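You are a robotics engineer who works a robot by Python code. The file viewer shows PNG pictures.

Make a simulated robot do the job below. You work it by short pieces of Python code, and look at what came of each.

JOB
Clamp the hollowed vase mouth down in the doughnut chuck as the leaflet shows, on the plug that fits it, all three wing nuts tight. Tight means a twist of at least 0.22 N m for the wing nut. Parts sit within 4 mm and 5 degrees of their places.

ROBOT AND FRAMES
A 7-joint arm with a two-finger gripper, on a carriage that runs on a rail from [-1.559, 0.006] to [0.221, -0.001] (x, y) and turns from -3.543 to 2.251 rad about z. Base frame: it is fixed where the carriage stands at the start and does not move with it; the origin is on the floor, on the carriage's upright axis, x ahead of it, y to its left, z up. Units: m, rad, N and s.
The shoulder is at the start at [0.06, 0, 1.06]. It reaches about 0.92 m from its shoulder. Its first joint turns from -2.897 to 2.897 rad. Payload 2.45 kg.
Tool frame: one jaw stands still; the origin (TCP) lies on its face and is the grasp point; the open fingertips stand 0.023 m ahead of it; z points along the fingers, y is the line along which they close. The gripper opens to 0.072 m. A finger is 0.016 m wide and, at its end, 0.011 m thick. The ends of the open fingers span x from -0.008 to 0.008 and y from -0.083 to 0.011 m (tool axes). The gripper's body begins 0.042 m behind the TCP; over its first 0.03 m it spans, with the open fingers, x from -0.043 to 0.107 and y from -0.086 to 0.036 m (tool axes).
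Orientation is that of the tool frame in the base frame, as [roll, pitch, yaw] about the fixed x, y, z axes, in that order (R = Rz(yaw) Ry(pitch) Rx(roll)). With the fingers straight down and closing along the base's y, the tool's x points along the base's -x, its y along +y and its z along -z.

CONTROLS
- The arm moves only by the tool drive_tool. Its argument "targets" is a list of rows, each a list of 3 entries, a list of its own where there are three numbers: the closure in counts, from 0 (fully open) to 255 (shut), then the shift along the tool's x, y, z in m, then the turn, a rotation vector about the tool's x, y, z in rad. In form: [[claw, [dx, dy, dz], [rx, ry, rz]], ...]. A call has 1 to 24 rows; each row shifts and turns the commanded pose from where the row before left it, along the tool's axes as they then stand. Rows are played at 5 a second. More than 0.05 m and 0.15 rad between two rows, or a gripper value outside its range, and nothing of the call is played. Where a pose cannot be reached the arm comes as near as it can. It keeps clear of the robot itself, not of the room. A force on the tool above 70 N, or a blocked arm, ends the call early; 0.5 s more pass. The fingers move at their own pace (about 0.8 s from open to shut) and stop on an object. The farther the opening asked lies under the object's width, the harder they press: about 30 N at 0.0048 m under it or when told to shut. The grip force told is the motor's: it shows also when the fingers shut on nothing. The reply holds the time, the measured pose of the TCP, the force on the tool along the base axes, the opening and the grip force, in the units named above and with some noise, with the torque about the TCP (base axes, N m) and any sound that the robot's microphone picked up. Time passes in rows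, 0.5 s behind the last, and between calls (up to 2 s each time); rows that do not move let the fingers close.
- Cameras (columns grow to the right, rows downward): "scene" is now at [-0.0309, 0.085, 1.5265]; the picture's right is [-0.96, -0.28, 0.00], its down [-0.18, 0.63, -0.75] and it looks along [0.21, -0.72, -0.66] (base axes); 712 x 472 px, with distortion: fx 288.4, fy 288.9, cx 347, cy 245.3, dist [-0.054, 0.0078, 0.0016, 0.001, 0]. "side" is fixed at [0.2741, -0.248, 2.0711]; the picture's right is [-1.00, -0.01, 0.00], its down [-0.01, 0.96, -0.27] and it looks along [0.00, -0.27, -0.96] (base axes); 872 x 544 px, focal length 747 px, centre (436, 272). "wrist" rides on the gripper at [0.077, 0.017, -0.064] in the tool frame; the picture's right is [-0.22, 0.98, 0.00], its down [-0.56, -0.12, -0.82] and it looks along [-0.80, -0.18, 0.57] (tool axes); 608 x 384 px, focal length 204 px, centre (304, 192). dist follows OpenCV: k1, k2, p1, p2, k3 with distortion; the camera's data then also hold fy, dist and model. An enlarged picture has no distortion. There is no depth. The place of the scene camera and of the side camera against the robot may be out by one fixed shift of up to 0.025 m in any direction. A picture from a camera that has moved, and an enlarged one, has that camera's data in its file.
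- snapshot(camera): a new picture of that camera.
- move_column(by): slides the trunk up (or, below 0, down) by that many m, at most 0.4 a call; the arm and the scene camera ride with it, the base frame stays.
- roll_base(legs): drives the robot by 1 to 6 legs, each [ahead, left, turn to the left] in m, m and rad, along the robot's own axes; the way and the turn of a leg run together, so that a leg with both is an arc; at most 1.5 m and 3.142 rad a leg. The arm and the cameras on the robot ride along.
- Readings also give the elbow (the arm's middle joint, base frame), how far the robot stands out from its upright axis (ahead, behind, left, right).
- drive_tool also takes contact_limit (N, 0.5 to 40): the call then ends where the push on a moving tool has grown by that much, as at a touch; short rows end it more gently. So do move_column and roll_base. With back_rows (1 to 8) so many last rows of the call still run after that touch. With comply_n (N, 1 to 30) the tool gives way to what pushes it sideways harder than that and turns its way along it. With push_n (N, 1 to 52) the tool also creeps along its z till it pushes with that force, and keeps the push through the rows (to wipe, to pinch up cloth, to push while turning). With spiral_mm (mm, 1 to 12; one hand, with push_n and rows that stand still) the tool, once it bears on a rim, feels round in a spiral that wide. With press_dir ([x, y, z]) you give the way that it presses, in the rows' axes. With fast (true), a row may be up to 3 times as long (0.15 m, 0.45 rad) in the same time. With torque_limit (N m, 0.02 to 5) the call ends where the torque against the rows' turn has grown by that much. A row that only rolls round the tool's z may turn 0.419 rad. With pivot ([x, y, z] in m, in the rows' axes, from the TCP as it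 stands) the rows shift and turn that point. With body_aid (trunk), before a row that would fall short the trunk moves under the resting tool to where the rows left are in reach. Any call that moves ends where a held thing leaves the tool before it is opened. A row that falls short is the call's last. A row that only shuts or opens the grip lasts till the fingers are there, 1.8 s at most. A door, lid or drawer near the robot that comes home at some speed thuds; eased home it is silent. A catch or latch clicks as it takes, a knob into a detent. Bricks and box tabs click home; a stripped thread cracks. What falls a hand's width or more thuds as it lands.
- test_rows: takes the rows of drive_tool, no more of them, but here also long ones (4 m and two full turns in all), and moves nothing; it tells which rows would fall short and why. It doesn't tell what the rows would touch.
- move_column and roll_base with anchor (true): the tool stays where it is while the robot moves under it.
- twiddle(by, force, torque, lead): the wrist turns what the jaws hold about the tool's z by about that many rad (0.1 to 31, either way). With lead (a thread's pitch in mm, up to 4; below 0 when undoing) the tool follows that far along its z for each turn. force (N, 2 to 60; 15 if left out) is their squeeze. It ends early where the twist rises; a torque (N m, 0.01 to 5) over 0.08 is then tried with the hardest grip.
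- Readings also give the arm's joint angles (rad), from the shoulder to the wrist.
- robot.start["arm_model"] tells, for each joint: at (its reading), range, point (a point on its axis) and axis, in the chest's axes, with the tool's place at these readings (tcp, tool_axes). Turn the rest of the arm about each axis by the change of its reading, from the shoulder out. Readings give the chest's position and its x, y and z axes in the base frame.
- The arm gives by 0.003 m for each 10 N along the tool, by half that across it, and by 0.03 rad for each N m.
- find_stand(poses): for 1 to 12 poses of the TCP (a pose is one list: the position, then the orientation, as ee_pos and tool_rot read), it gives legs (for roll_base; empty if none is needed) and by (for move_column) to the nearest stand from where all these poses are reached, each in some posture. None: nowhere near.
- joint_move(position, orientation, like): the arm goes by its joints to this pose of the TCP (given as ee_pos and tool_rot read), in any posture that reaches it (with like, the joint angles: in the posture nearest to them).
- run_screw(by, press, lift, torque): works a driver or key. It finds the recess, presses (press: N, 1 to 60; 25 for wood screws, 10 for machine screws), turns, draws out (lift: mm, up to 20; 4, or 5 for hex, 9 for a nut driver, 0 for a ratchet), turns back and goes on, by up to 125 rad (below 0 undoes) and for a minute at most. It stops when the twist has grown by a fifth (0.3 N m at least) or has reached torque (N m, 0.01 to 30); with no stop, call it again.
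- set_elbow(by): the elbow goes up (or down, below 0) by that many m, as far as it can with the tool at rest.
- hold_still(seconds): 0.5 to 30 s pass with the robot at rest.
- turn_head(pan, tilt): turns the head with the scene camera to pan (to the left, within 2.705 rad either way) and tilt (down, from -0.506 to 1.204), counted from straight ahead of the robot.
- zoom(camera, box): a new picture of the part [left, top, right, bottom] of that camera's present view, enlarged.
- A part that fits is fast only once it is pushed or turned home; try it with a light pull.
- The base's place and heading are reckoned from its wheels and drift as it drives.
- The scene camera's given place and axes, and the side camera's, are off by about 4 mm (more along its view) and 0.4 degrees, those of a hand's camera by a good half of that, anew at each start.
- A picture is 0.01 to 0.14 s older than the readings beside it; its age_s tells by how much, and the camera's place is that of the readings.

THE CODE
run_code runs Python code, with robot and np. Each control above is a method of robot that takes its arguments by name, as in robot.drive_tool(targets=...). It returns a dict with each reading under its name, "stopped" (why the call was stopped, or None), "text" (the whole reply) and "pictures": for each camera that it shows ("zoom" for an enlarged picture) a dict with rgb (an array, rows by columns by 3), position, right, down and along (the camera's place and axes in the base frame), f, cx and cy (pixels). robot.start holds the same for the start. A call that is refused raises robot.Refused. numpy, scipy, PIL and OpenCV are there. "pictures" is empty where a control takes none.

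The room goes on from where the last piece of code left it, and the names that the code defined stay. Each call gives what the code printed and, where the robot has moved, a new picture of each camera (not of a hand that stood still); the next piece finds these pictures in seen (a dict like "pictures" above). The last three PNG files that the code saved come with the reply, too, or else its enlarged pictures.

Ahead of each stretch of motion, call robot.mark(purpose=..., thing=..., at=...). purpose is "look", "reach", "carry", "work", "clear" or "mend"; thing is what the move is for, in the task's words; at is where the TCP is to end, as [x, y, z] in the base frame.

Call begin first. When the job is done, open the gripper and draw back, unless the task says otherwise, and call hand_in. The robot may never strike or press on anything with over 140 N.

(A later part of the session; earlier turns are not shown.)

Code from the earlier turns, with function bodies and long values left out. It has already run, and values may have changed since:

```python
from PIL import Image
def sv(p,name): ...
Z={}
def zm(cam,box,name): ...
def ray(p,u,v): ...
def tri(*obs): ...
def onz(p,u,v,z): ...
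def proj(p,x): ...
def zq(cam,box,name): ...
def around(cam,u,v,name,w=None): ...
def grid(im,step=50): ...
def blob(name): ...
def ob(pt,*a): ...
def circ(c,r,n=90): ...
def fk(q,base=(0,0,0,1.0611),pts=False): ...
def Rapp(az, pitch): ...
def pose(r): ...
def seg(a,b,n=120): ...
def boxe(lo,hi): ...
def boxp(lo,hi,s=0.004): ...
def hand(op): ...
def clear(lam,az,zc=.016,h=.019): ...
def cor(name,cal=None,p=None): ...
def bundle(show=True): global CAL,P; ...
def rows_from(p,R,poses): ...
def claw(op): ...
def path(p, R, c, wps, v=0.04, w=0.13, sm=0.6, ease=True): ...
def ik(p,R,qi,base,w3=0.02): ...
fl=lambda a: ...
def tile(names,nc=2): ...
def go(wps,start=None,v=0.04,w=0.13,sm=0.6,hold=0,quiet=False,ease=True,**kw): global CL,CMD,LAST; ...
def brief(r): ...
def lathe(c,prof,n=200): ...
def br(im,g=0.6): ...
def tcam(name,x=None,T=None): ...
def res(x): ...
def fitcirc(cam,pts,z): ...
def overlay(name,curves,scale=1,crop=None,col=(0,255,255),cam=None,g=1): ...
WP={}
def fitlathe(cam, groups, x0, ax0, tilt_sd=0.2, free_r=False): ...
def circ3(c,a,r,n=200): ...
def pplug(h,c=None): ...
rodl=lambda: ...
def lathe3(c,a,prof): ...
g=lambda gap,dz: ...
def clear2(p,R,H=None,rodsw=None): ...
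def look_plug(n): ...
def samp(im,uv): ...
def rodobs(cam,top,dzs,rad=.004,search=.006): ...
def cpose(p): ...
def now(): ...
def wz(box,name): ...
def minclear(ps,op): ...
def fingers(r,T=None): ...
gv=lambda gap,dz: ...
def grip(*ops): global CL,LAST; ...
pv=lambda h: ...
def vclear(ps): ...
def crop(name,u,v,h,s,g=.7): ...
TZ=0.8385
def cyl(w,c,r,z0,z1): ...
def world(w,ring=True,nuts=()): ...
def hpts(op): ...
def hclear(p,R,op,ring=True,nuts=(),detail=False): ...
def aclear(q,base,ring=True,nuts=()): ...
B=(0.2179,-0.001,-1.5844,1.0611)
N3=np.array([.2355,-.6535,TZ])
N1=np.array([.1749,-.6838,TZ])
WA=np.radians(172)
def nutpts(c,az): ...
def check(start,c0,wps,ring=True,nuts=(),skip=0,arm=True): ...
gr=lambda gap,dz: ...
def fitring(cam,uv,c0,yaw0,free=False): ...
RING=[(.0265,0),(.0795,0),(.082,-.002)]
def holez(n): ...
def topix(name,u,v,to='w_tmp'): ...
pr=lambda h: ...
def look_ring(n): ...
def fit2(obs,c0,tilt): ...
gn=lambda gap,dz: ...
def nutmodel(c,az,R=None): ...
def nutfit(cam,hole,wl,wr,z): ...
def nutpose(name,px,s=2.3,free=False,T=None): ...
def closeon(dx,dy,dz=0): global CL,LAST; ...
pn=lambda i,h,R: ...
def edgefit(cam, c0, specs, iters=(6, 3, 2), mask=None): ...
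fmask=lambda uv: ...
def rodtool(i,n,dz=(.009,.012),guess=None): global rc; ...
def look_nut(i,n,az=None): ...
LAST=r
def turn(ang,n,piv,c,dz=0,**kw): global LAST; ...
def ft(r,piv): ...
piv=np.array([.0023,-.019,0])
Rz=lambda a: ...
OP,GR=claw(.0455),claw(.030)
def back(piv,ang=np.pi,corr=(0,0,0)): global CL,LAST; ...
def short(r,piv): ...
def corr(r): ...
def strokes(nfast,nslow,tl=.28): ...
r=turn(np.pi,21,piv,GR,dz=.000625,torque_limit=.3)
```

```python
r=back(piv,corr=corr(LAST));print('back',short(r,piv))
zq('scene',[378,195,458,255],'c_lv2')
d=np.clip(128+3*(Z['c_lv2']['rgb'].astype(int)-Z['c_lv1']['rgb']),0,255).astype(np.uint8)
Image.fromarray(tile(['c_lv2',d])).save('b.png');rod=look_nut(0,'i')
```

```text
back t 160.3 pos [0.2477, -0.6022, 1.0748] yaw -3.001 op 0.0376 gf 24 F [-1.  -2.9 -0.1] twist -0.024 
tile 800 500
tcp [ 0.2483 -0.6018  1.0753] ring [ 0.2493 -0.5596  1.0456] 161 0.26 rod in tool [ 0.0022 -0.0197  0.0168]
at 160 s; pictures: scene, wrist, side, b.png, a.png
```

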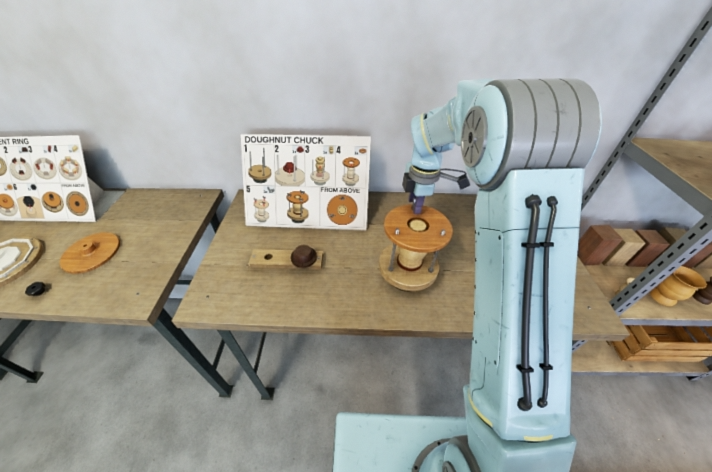

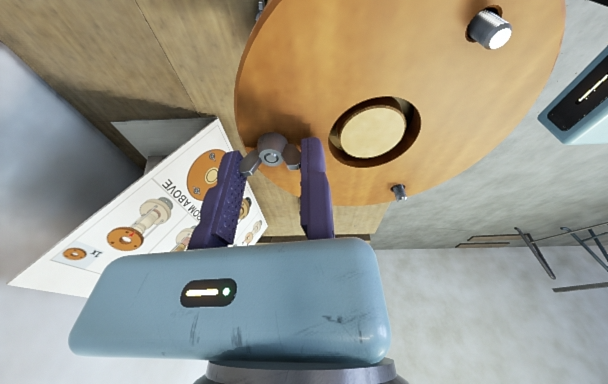

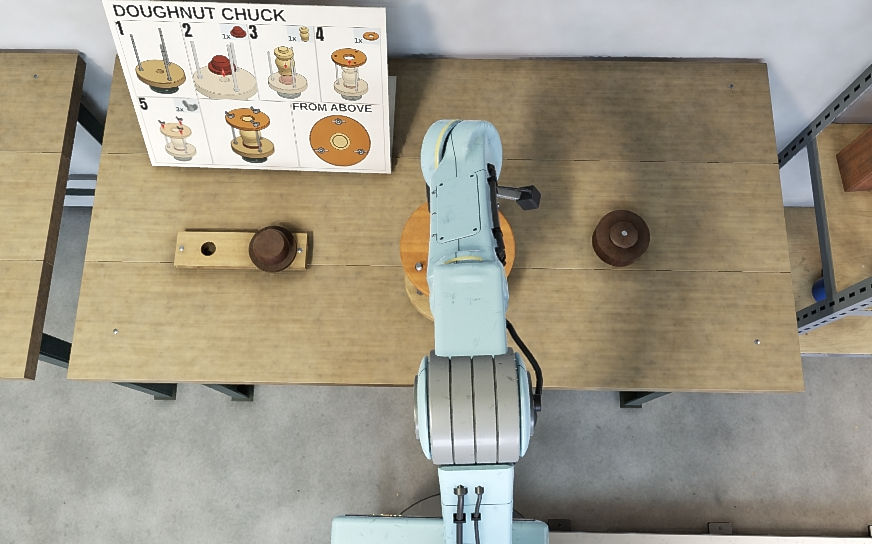

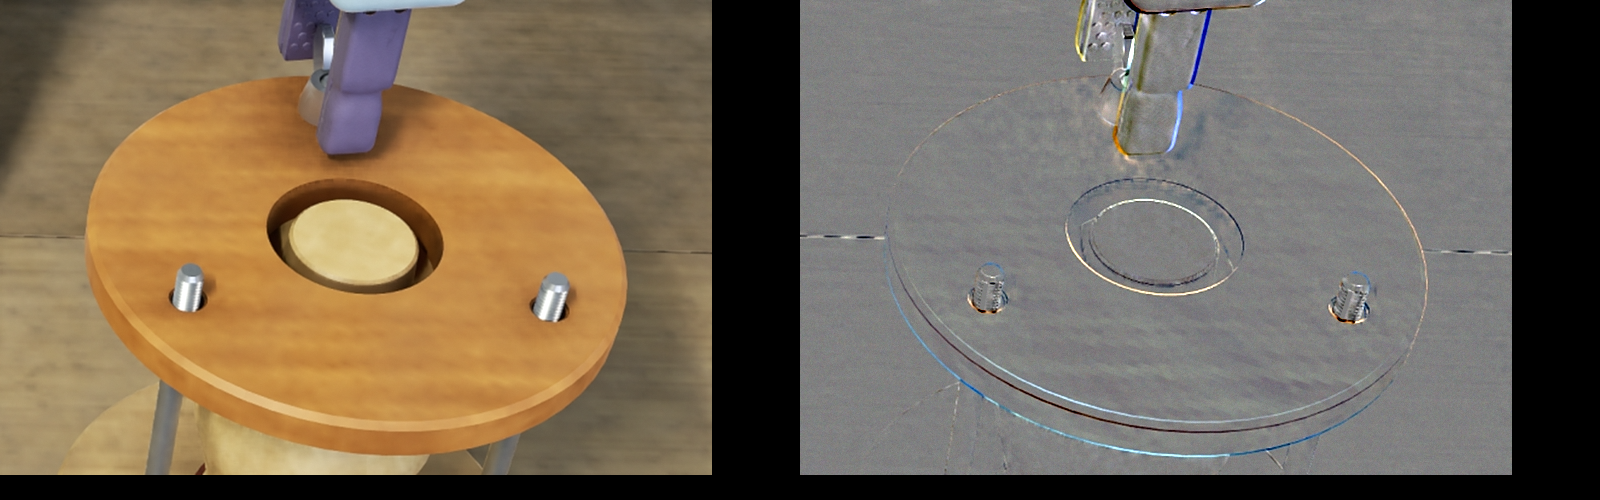

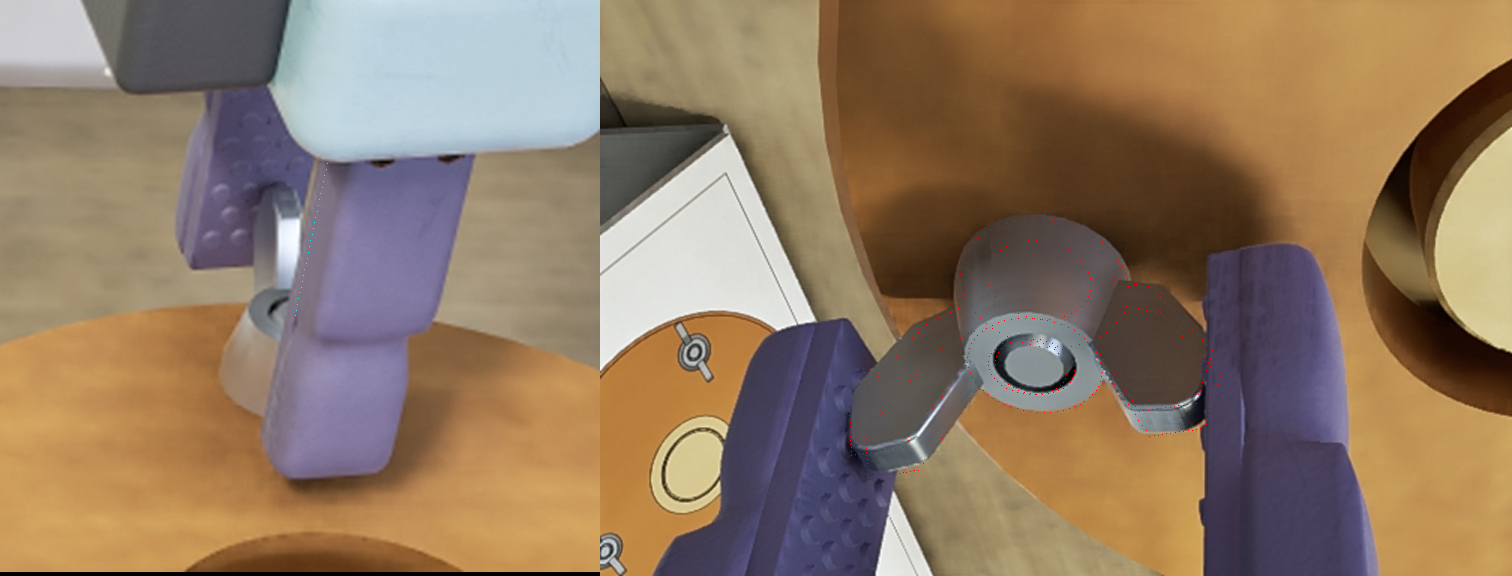

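```python
r=turn(1.5,15,piv,GR,dz=.0003,torque_limit=.3);print(short(r,piv))
zq('scene',[378,195,458,255],'c_lv3')
d=np.clip(128+3*(Z['c_lv3']['rgb'].astype(int)-Z['c_lv1']['rgb']),0,255).astype(np.uint8)
Image.fromarray(tile(['c_lv3',d])).save('b.png');rod=look_nut(0,'j')
```

```text
t 164.2 pos [0.2672, -0.6192, 1.0742] yaw 1.778 op 0.0376 gf 30 F [-2.6 -0.8  2.7] twist 0.011 
tile 800 500
tcp [ 0.2658 -0.6215  1.0755] ring [ 0.2461 -0.5634  1.0461] 109 0.37 rod in tool [ 0.0005 -0.0205  0.0165]
at 164 s; pictures: scene, wrist, side, b.png, a.png
```

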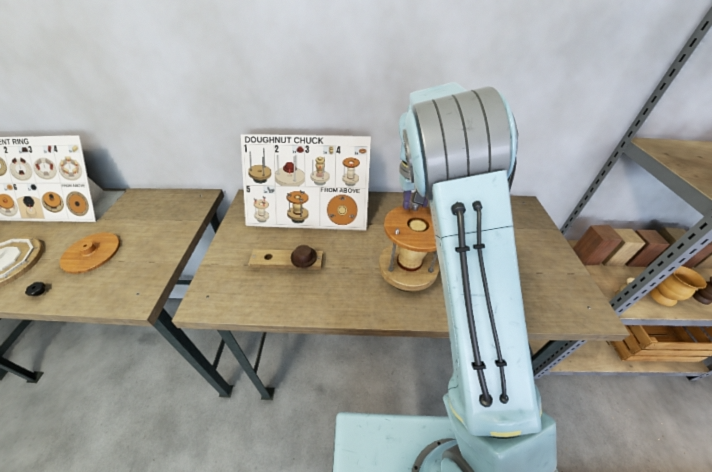

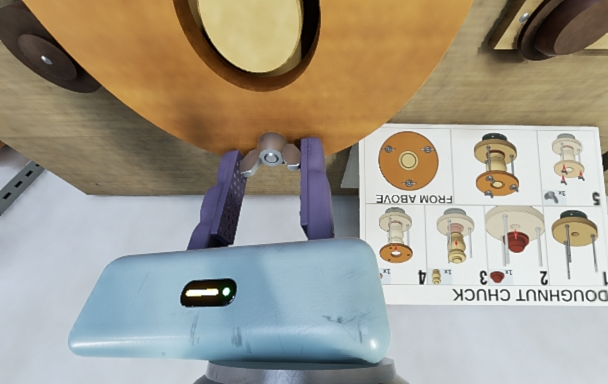

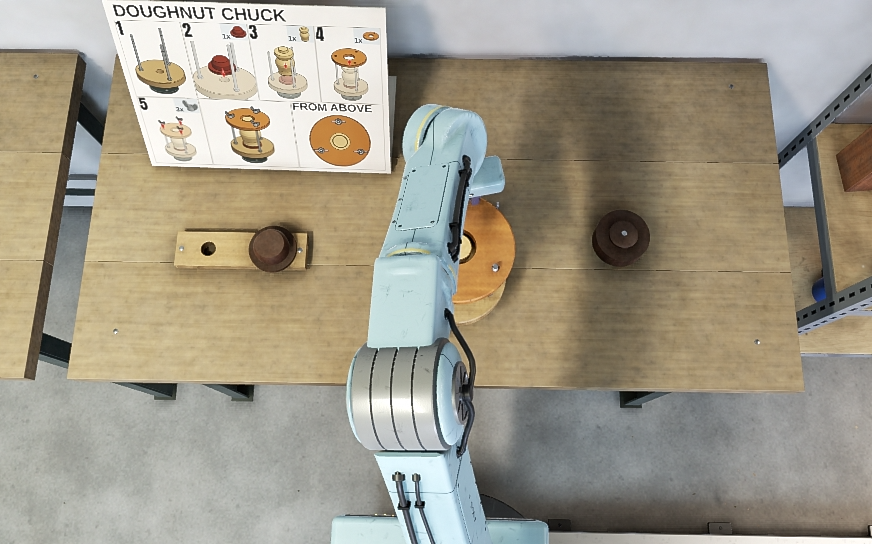

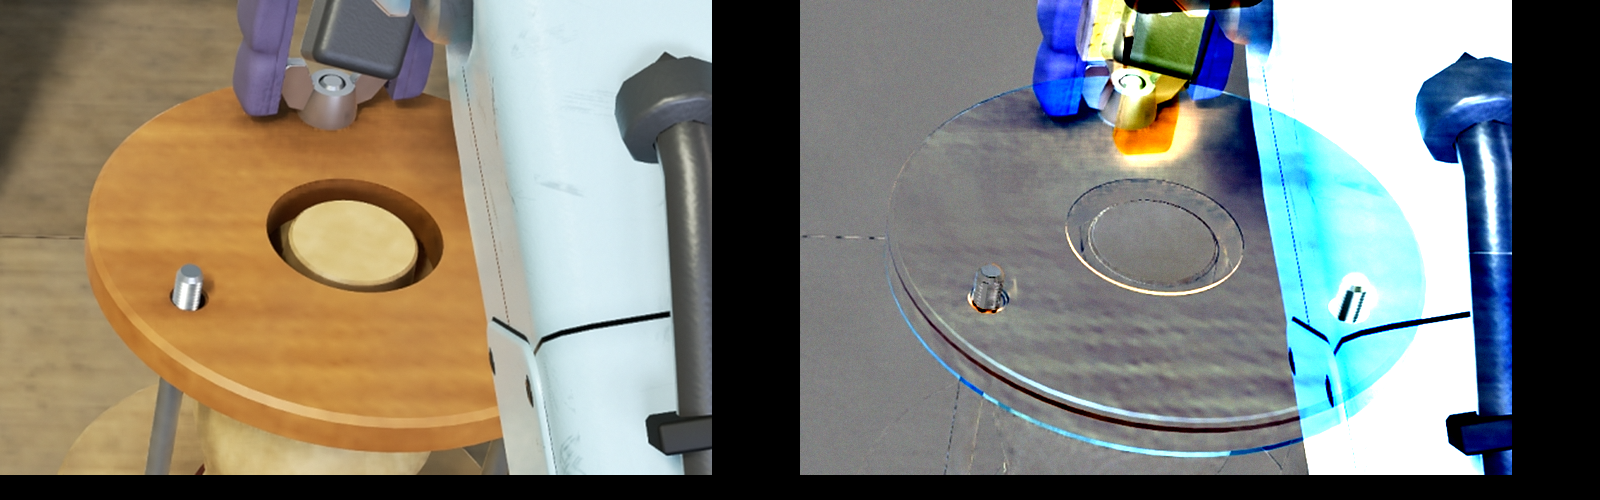

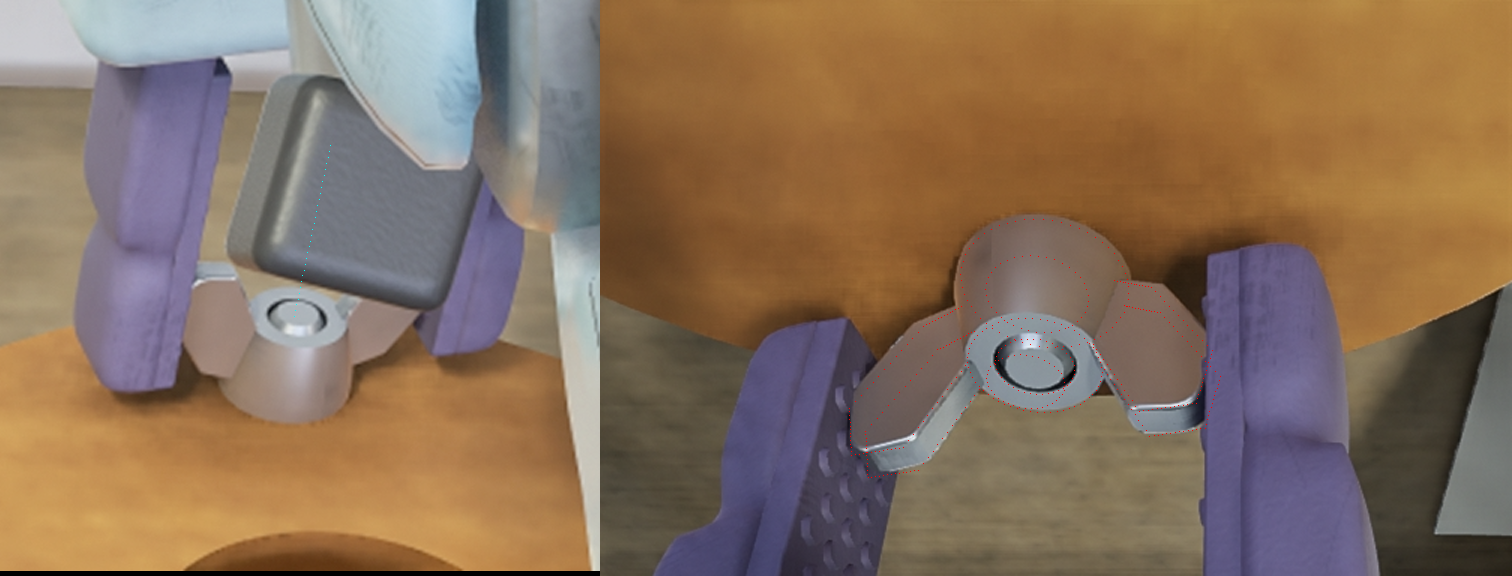

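```python
r=turn(1.5,15,piv,GR,dz=.0003,torque_limit=.3);print(short(r,piv))
zq('scene',[378,195,458,255],'c_lv4')
d=np.clip(128+3*(Z['c_lv4']['rgb'].astype(int)-Z['c_lv1']['rgb']),0,255).astype(np.uint8)
Image.fromarray(tile(['c_lv4',d])).save('b.png');rod=look_nut(0,'k')
```

```text
t 167.6 pos [0.2513, -0.6397, 1.0743] yaw 0.277 op 0.0376 gf 29 F [ 0.4 -0.6  0.7] twist -0.076 
tile 800 500
tcp [ 0.2475 -0.6408  1.0755] ring [ 0.2455 -0.5637  1.0504] 115 0.34 rod in tool [ 0.0019 -0.0151  0.012 ]
at 168 s; pictures: scene, wrist, side, b.png, a.png
```

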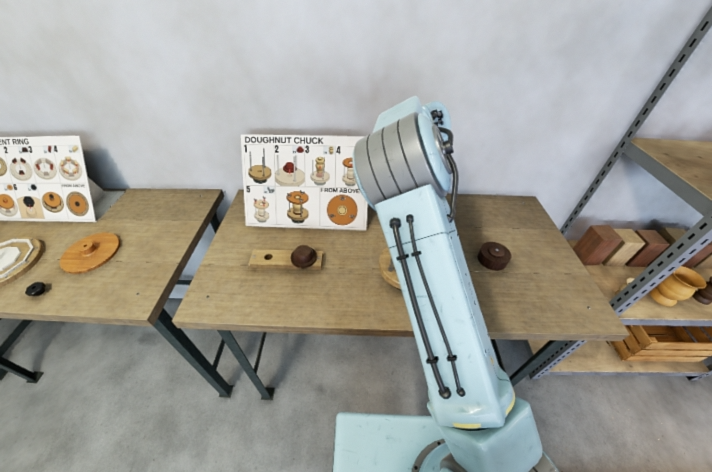

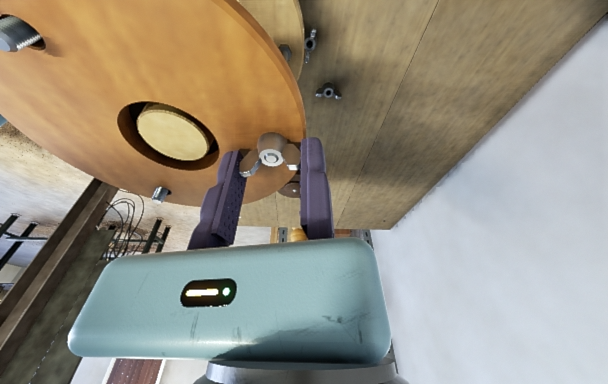

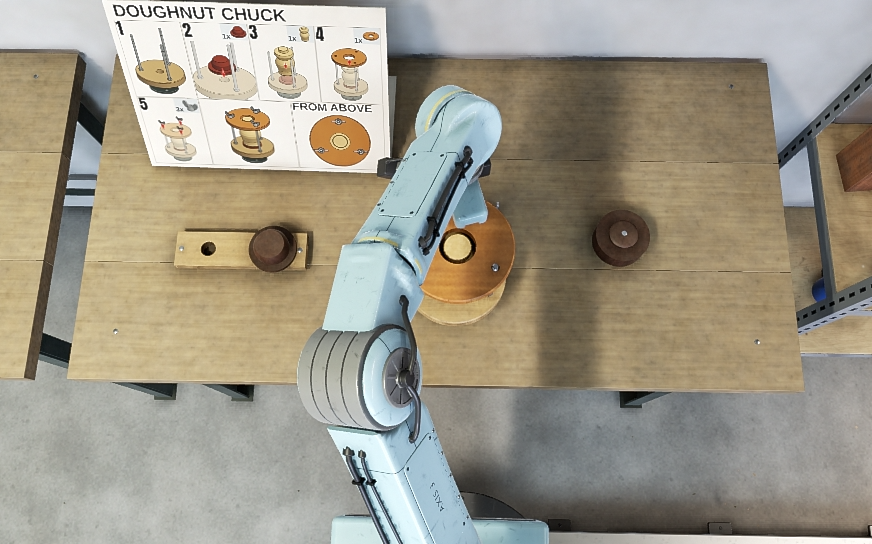

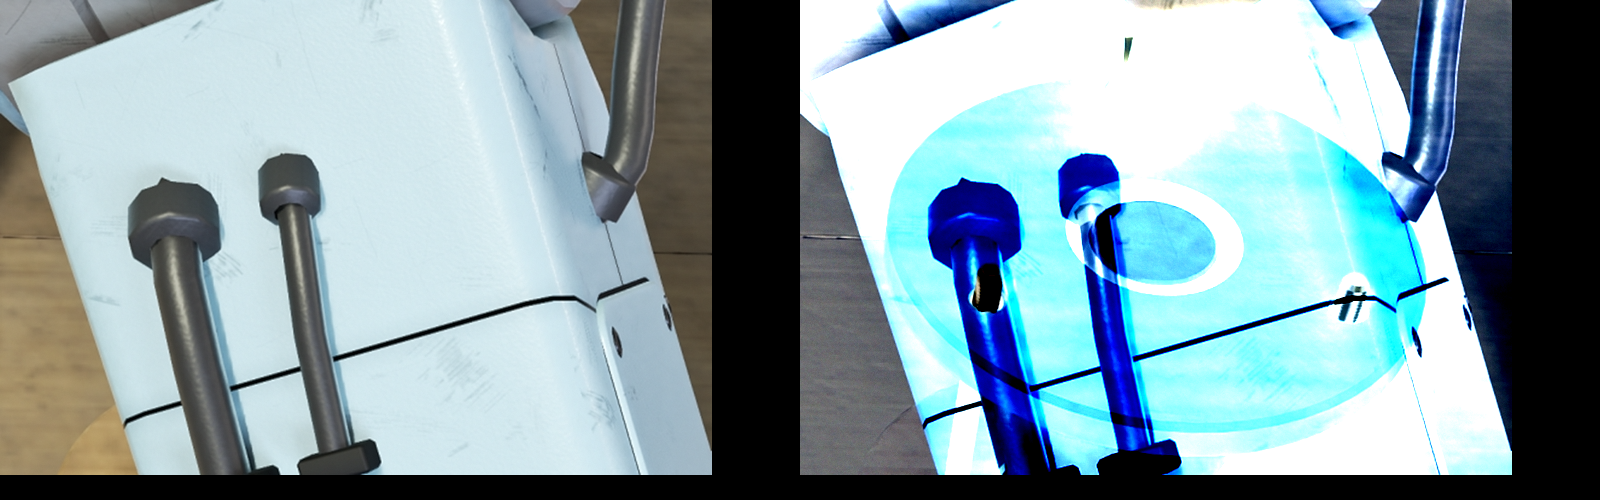

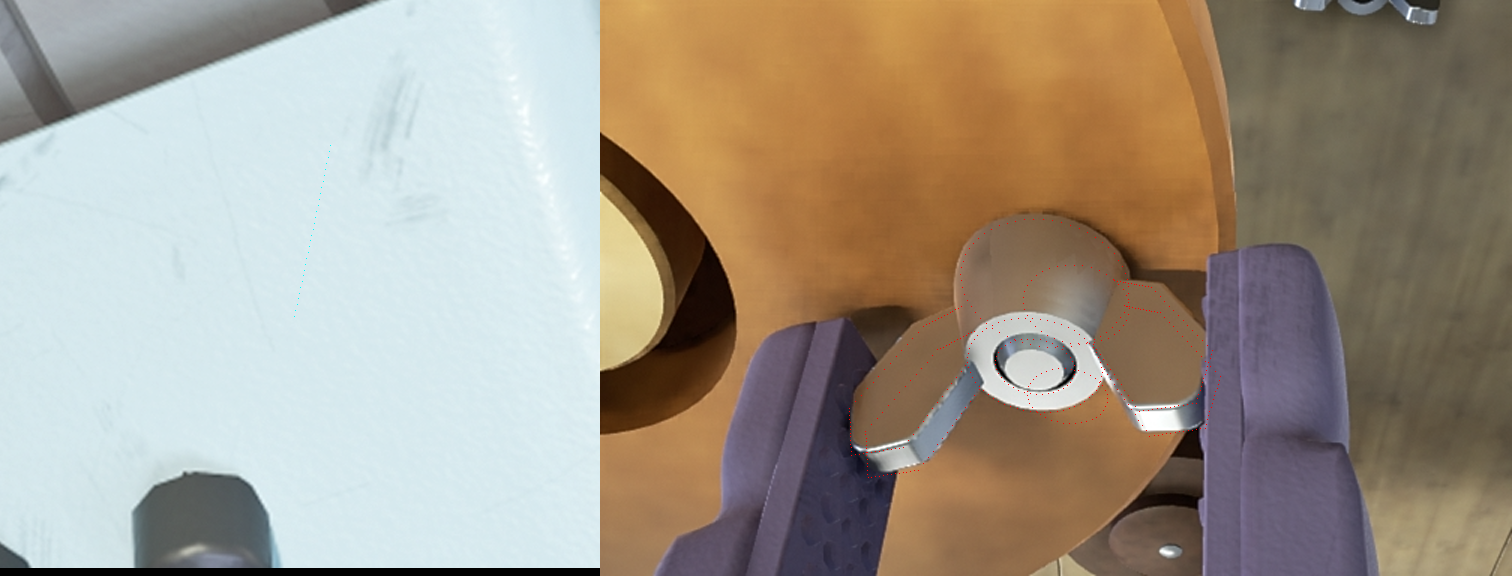

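```python
around('side',250,130,'s_lf');Image.fromarray(crop('s_lf',430,230,170,3,1)).save('a.png')
zq('side',[420,200,530,320],'s_tilt')
Image.fromarray(overlay('s_tilt',lathe(np.array([.2475,-.5622,1.0435]),RING,400),2)).save('b.png')
cam=tcam('w_fk',T=WP['w_fk']);Image.fromarray(overlay('w_fk',[],2.3,cam=cam)).save('c.png')
```

```text
at 168 s; pictures: a.png, b.png, c.png
```

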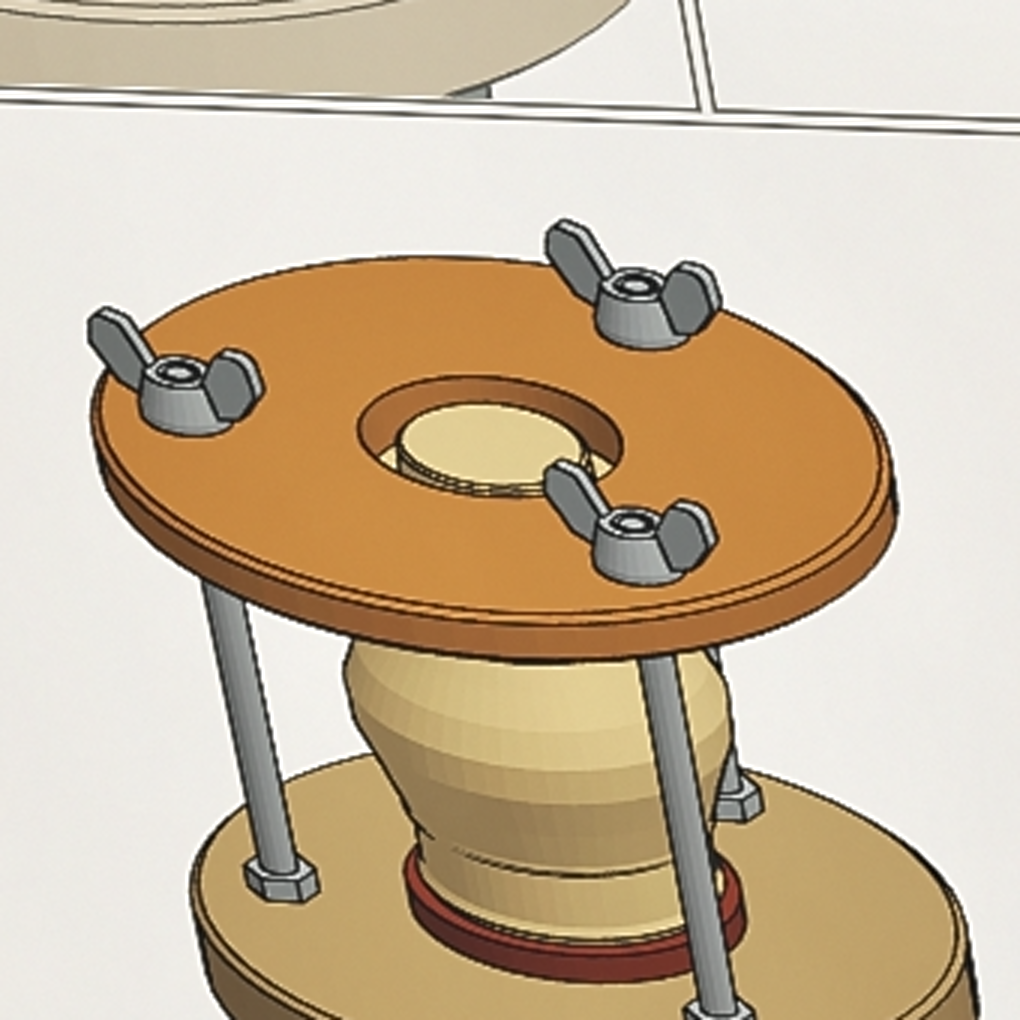

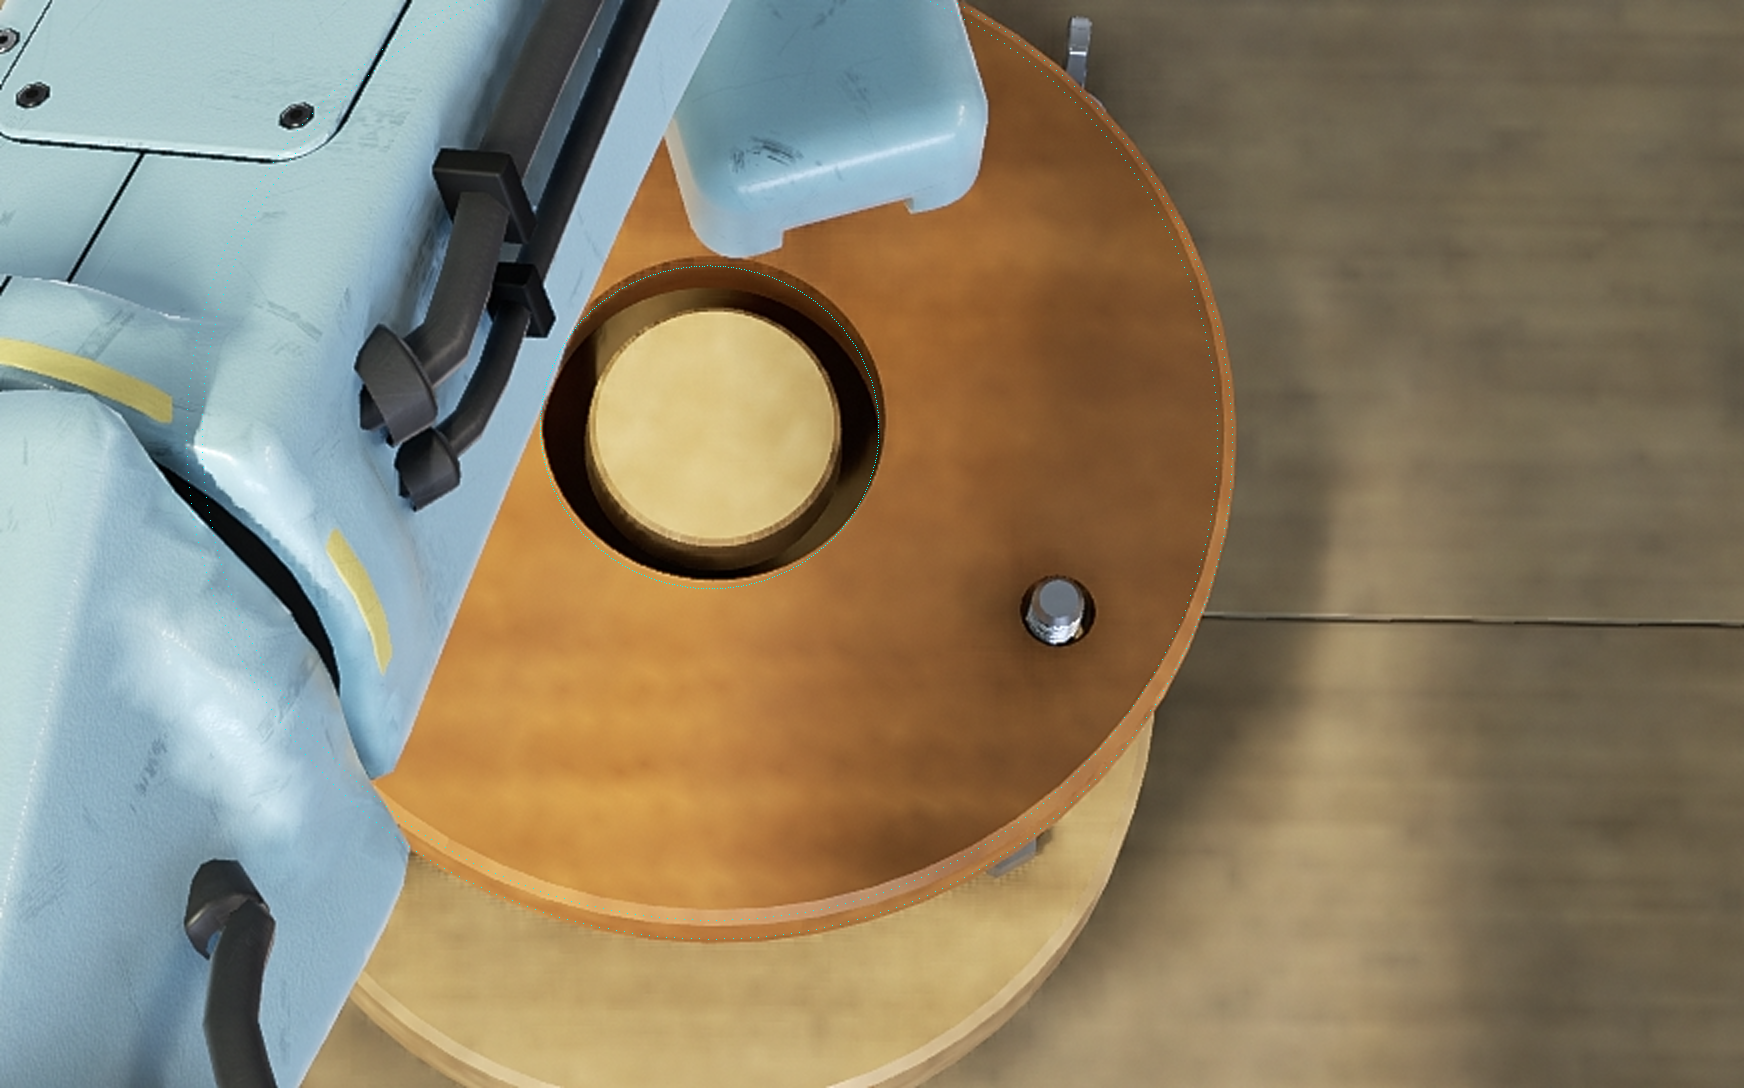

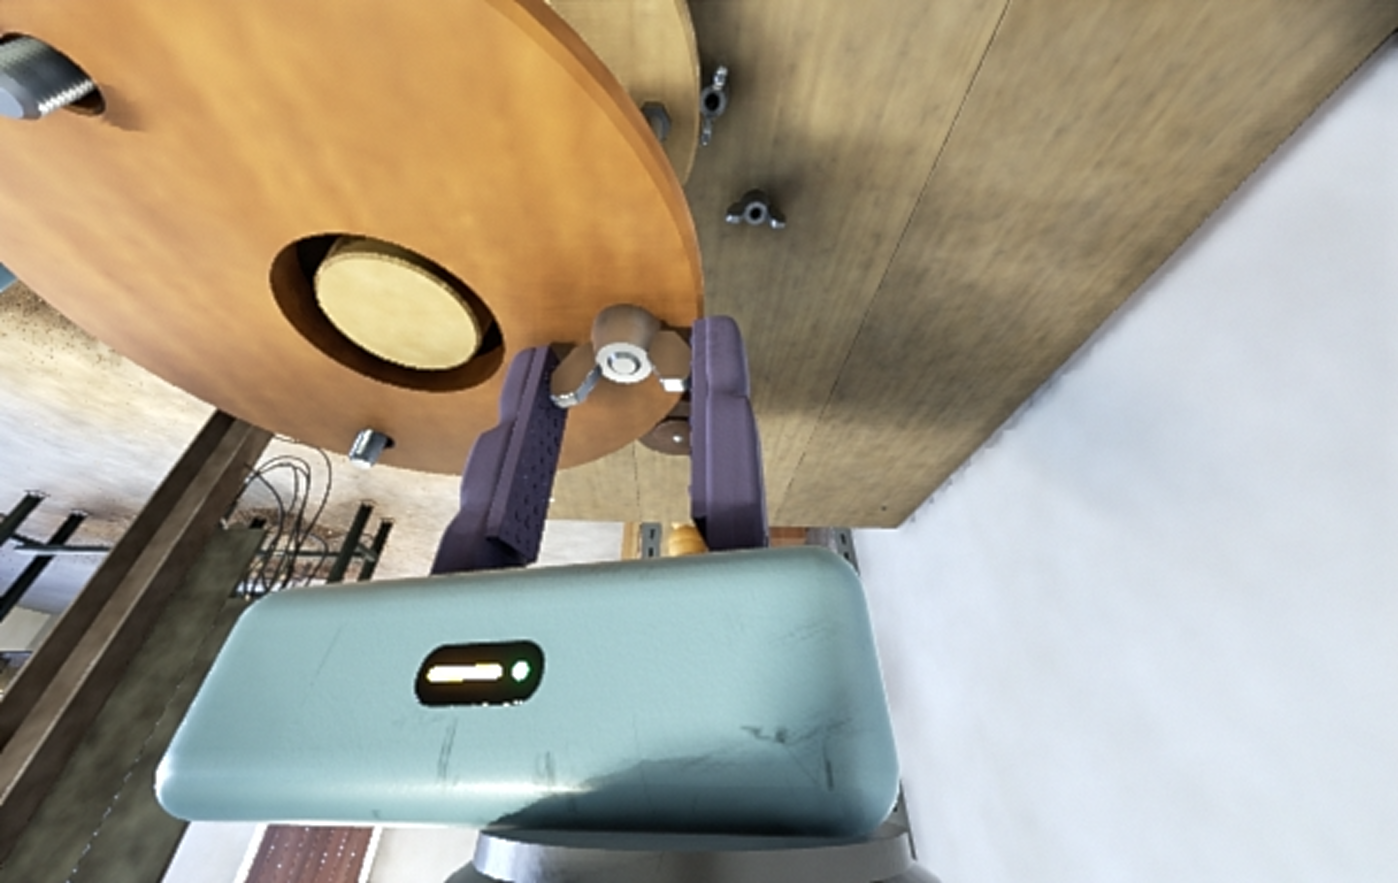

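```python
wz([280,15,360,110],'w_n13')
robot.mark(purpose='mend',thing='wing nut',at=[0.245,-0.602,1.075])
r=turn(-3.2,12,piv,GR,dz=-.00064,fast=True,torque_limit=.4);print(short(r,piv))
zq('scene',[378,195,458,255],'c_lv5')
d=np.clip(128+3*(Z['c_lv5']['rgb'].astype(int)-Z['c_lv1']['rgb']),0,255).astype(np.uint8)
Image.fromarray(tile(['c_lv5',d])).save('b.png');rc=np.array([.2485,-.5595,1.046]);rod=look_nut(0,'l')
Image.fromarray(overlay('w_n13',nutmodel(N3,172)+nutmodel(N1,86),2.3,cam=tcam('w_n13',T=WP['w_n13']),col=(255,0,0),g=.7)).save('c.png');print(brief(LAST))
```

```text
t 170.3 pos [0.2438, -0.6034, 1.0748] yaw -2.804 op 0.0376 gf 30 F [ 2.7 -3.3  3.4] twist 0.026 
tile 800 500
tcp [ 0.2454 -0.6022  1.0763] ring [ 0.2502 -0.5593  1.0462] 150 0.22 rod in tool [ 0.0021 -0.0195  0.0171]
t: 170.3; ee_pos: [0.2438, -0.6034, 1.0748]; tool_rot: [-3.141, -0.004, -2.804]; wrist_force: [-1.5, -4.0, -3.4]; wrist_torque: [0.03, -0.01, -0.07]; opening: 0.0376; gripper_force: 29.9; joint angles: [-0.075, 0.545, -0.014, 1.56, -0.328, 1.213, -2.196]; joints allow a turn about the tool's z of: [6.283, -1.222]; stops so far: 1, the hardest at 76 N
at 170 s; pictures: scene, wrist, side, b.png, a.png, c.png
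```

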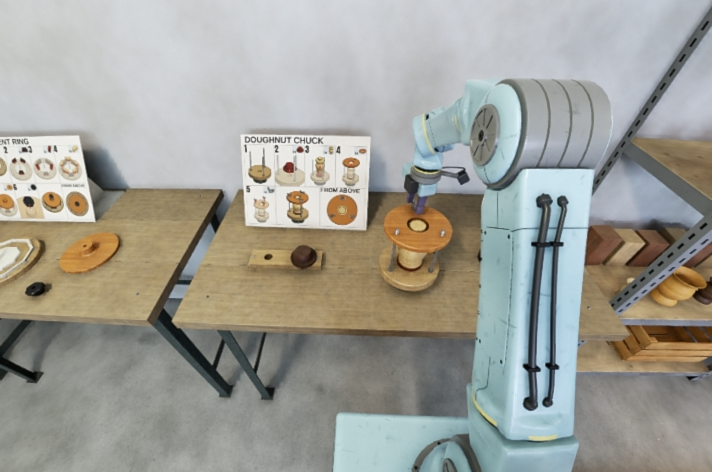

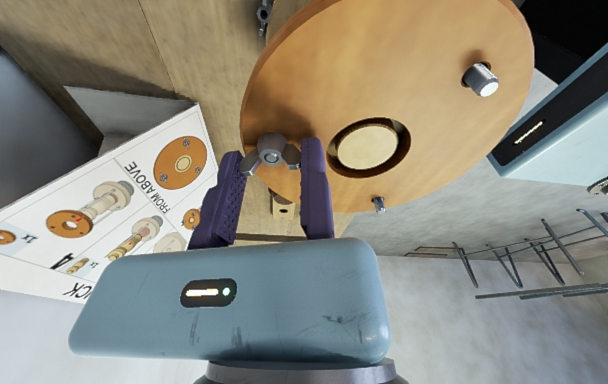

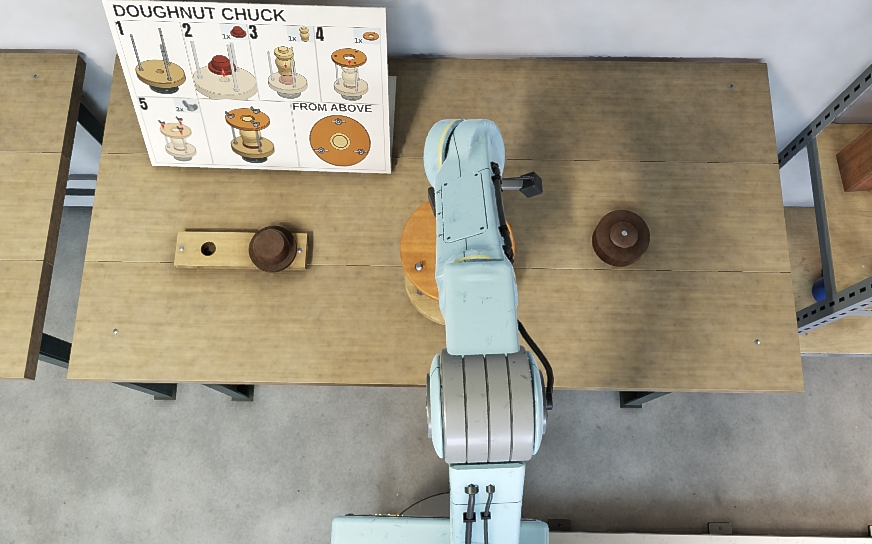

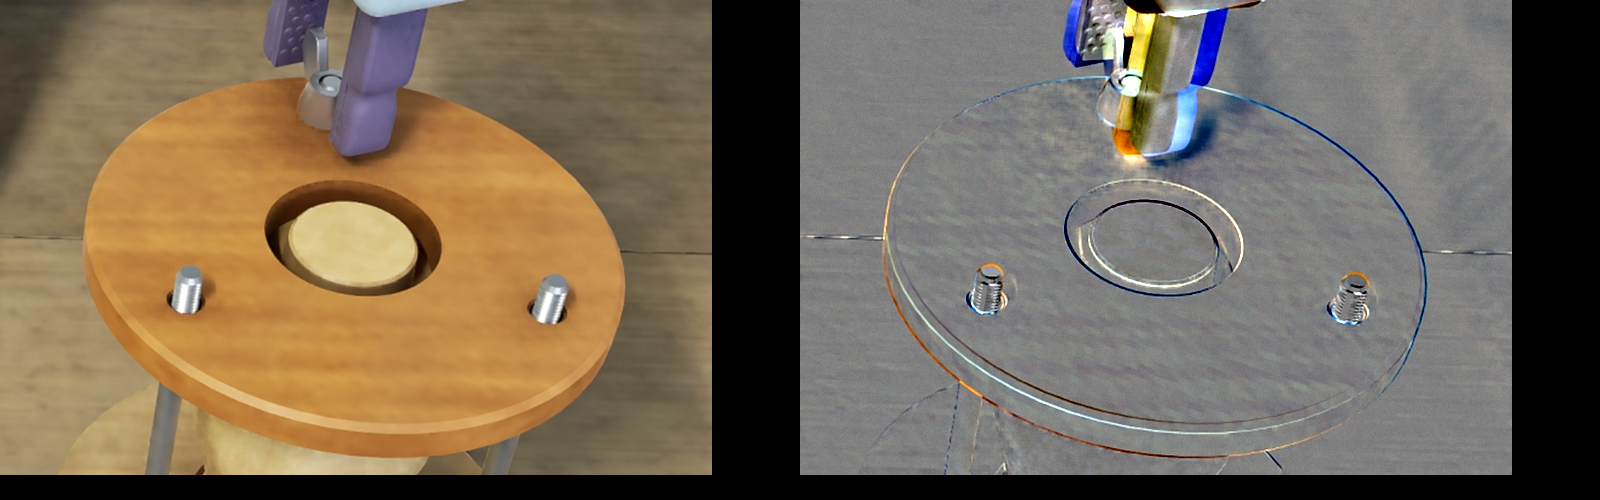

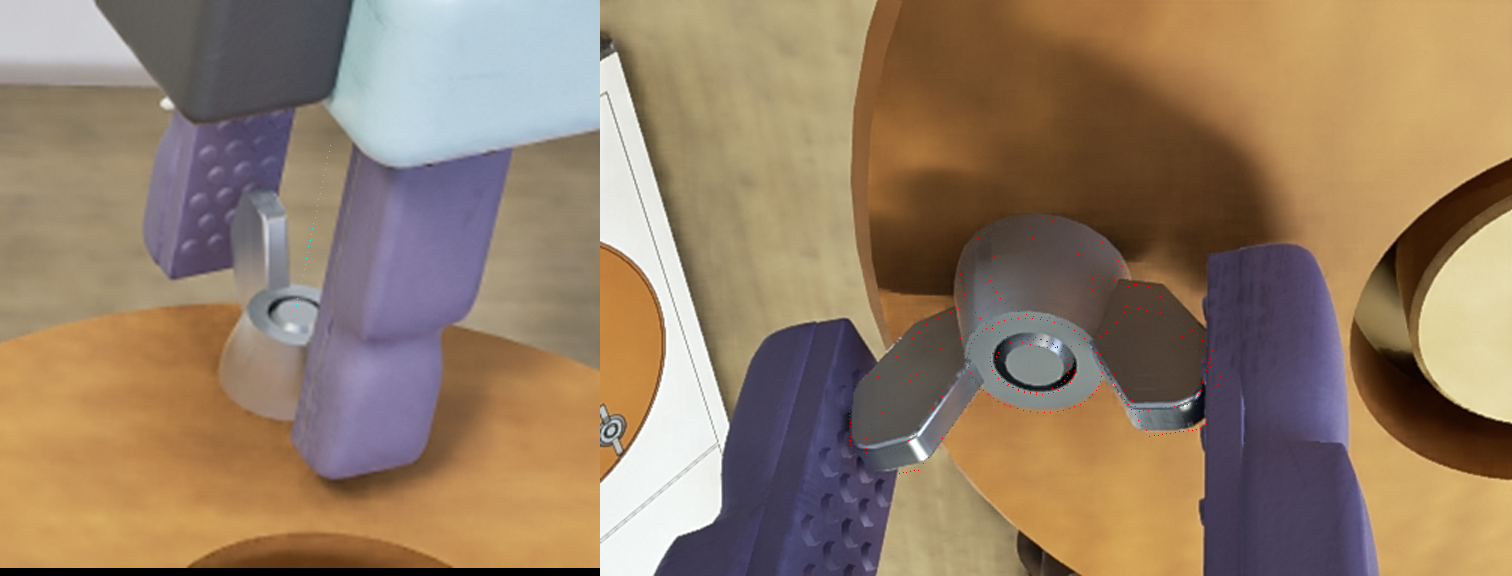

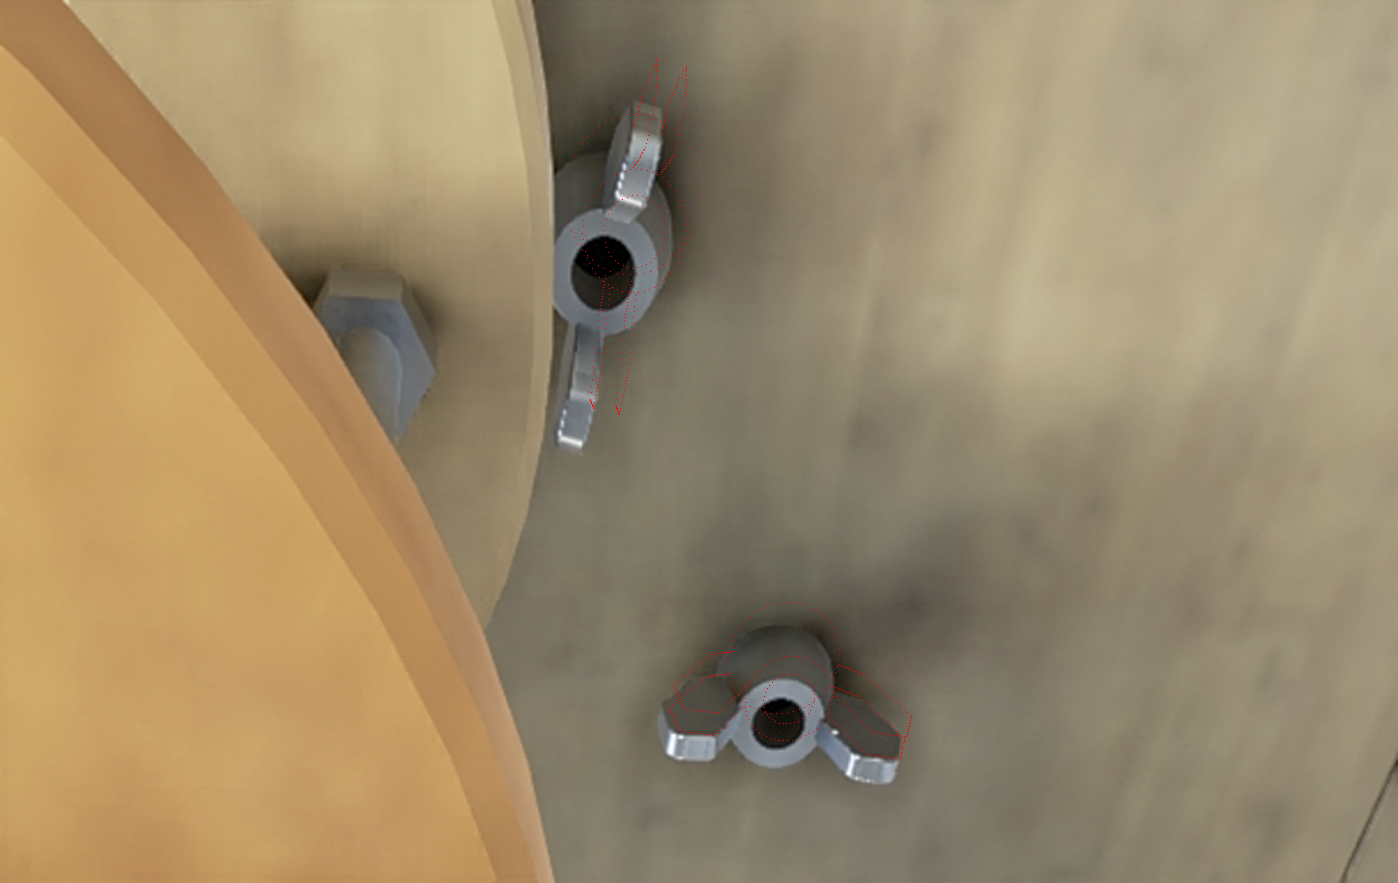

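```python
N3=np.array([.2357,-.6515,.8395]);world0=world
ln=np.array([0,.264,.15]);ln/=np.linalg.norm(ln)
def world(w,ring=True,nuts=()):
    dl=(w-[.36,-.76,.84])@ln;dx=np.maximum(.355-w[:,0],0)
    lf=np.where(dx>0,np.hypot(np.maximum(dl,0),dx),dl)
    return np.min([world0(w,ring,nuts),lf,cyl(w,P['brown'],.043,.8,.889)],0)
def g3(ld,lam,backoff=0,up=0,gap=.002):
    R=Rapp(ld+180,90-lam);c=N3+[-.0135*np.cos(WA),-.0135*np.sin(WA),.0165];a=np.radians(ld)
    return c+R@[0,.0018+gap,-.019]+[backoff*np.cos(a),backoff*np.sin(a),up],R
for ld in (-18,-22,-26,-30):
  for lam in (54,58):
    p,R=g3(ld,lam);d=hclear(p,R,.02,True,detail=True);allp=np.vstack([v for k,v in hpts(.02).items() if k not in('fix','mov')])@R.T+p
    out=[]
    for q3 in (0,-.4,-.7,-1.0):
        q,e=ik(p,R,[-.4,1.3,q3,1.0,-.5,1.9,-1.5],B,w3=.2);out.append(aclear(q,B,True,(0,)) if e<.002 else -99)
    print(ld,lam,sorted(d.items(),key=lambda t:t[1])[:2],round(allp[:,2].min()-TZ,3),out,np.round(q,2))
p1,R1=now();ld,lam=-24,57
pa,Ra=g3(ld,lam,.055,.05)
C3=claw(.018)
wps=[(p1+R1[:,1]*.003+[0,0,.012],R1,OP),(p1+[0,0,.045],R1,OP),([.36,-.65,1.11],Rapp(170,68),claw(.03)),(g3(ld,lam,.09,.13)[0],Ra,C3),(pa,Ra,C3)]
print(check((p1,R1),OP,wps,nuts=(0,),skip=5))
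```

```text
-18 54 [('fix', 4.4), ('box', 7.7)] 0.022 [1.7, 24.0, 39.6, 41.6] [-0.69  1.45 -1.    1.05 -0.31  1.65 -1.69]
-18 58 [('fix', 6.2), ('box', 9.8)] 0.016 [1.2, 27.0, 43.9, 43.9] [-0.68  1.48 -1.    1.01 -0.39  1.72 -1.69]
-22 54 [('fix', 6.1), ('box', 10.8)] 0.022 [-2.1, 19.5, 35.0, 45.3] [-0.65  1.46 -1.    0.98 -0.34  1.76 -1.7 ]
-22 58 [('fix', 7.9), ('box', 13.3)] 0.016 [-3.6, 21.3, 38.9, 40.8] [-0.65  1.49 -1.    0.93 -0.42  1.84 -1.71]
-26 54 [('fix', 7.8), ('box', 13.9)] 0.022 [-6.8, 14.0, 29.2, 40.0] [-0.62  1.48 -1.    0.92 -0.37  1.88 -1.71]
-26 58 [('fix', 9.2), ('box', 16.7)] 0.016 [-9.5, 14.5, 31.2, 31.2] [-0.61  1.51 -1.    0.86 -0.46  1.96 -1.74]
-30 54 [('fix', 8.6), ('box', 17.0)] 0.022 [-12.1, 7.4, 22.1, 31.2] [-0.58  1.49 -1.    0.84 -0.41  1.99 -1.73]
-30 58 [('fix', 10.0), ('box', 20.0)] 0.016 [-16.7, 6.3, 22.0, 22.0] [-0.57  1.53 -1.    0.78 -0.51  2.09 -1.77]
hand [2.2, 1.3, 6.9, 14.6, 21.1, 25.8, 28.9] 25.8 arm 32.4 q [-0.38  1.38 -0.12  0.58 -1.51  2.4  -1.74]
Traceback (most recent call last):
  File "code78", line 21, in <module>
    print(check((p1,R1),OP,wps,nuts=(0,),skip=5))
          ~~~~~^^^^^^^^^^^^^^^^^^^^^^^^^^^^^^^^^
  File "code53", line 8, in check
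    assert 'every row' in t,t
           ^^^^^^^^^^^^^^^^
AssertionError: would fall short: row 4 (row 4: joint 6 at its end (1 is at the shoulder); short by 0.013 m and 0.07 rad; another posture of the arm reaches the last pose; with body_aid the robot looks for a place from which the rows are in reach)
at 170 s; pictures: scene, wrist, side
```

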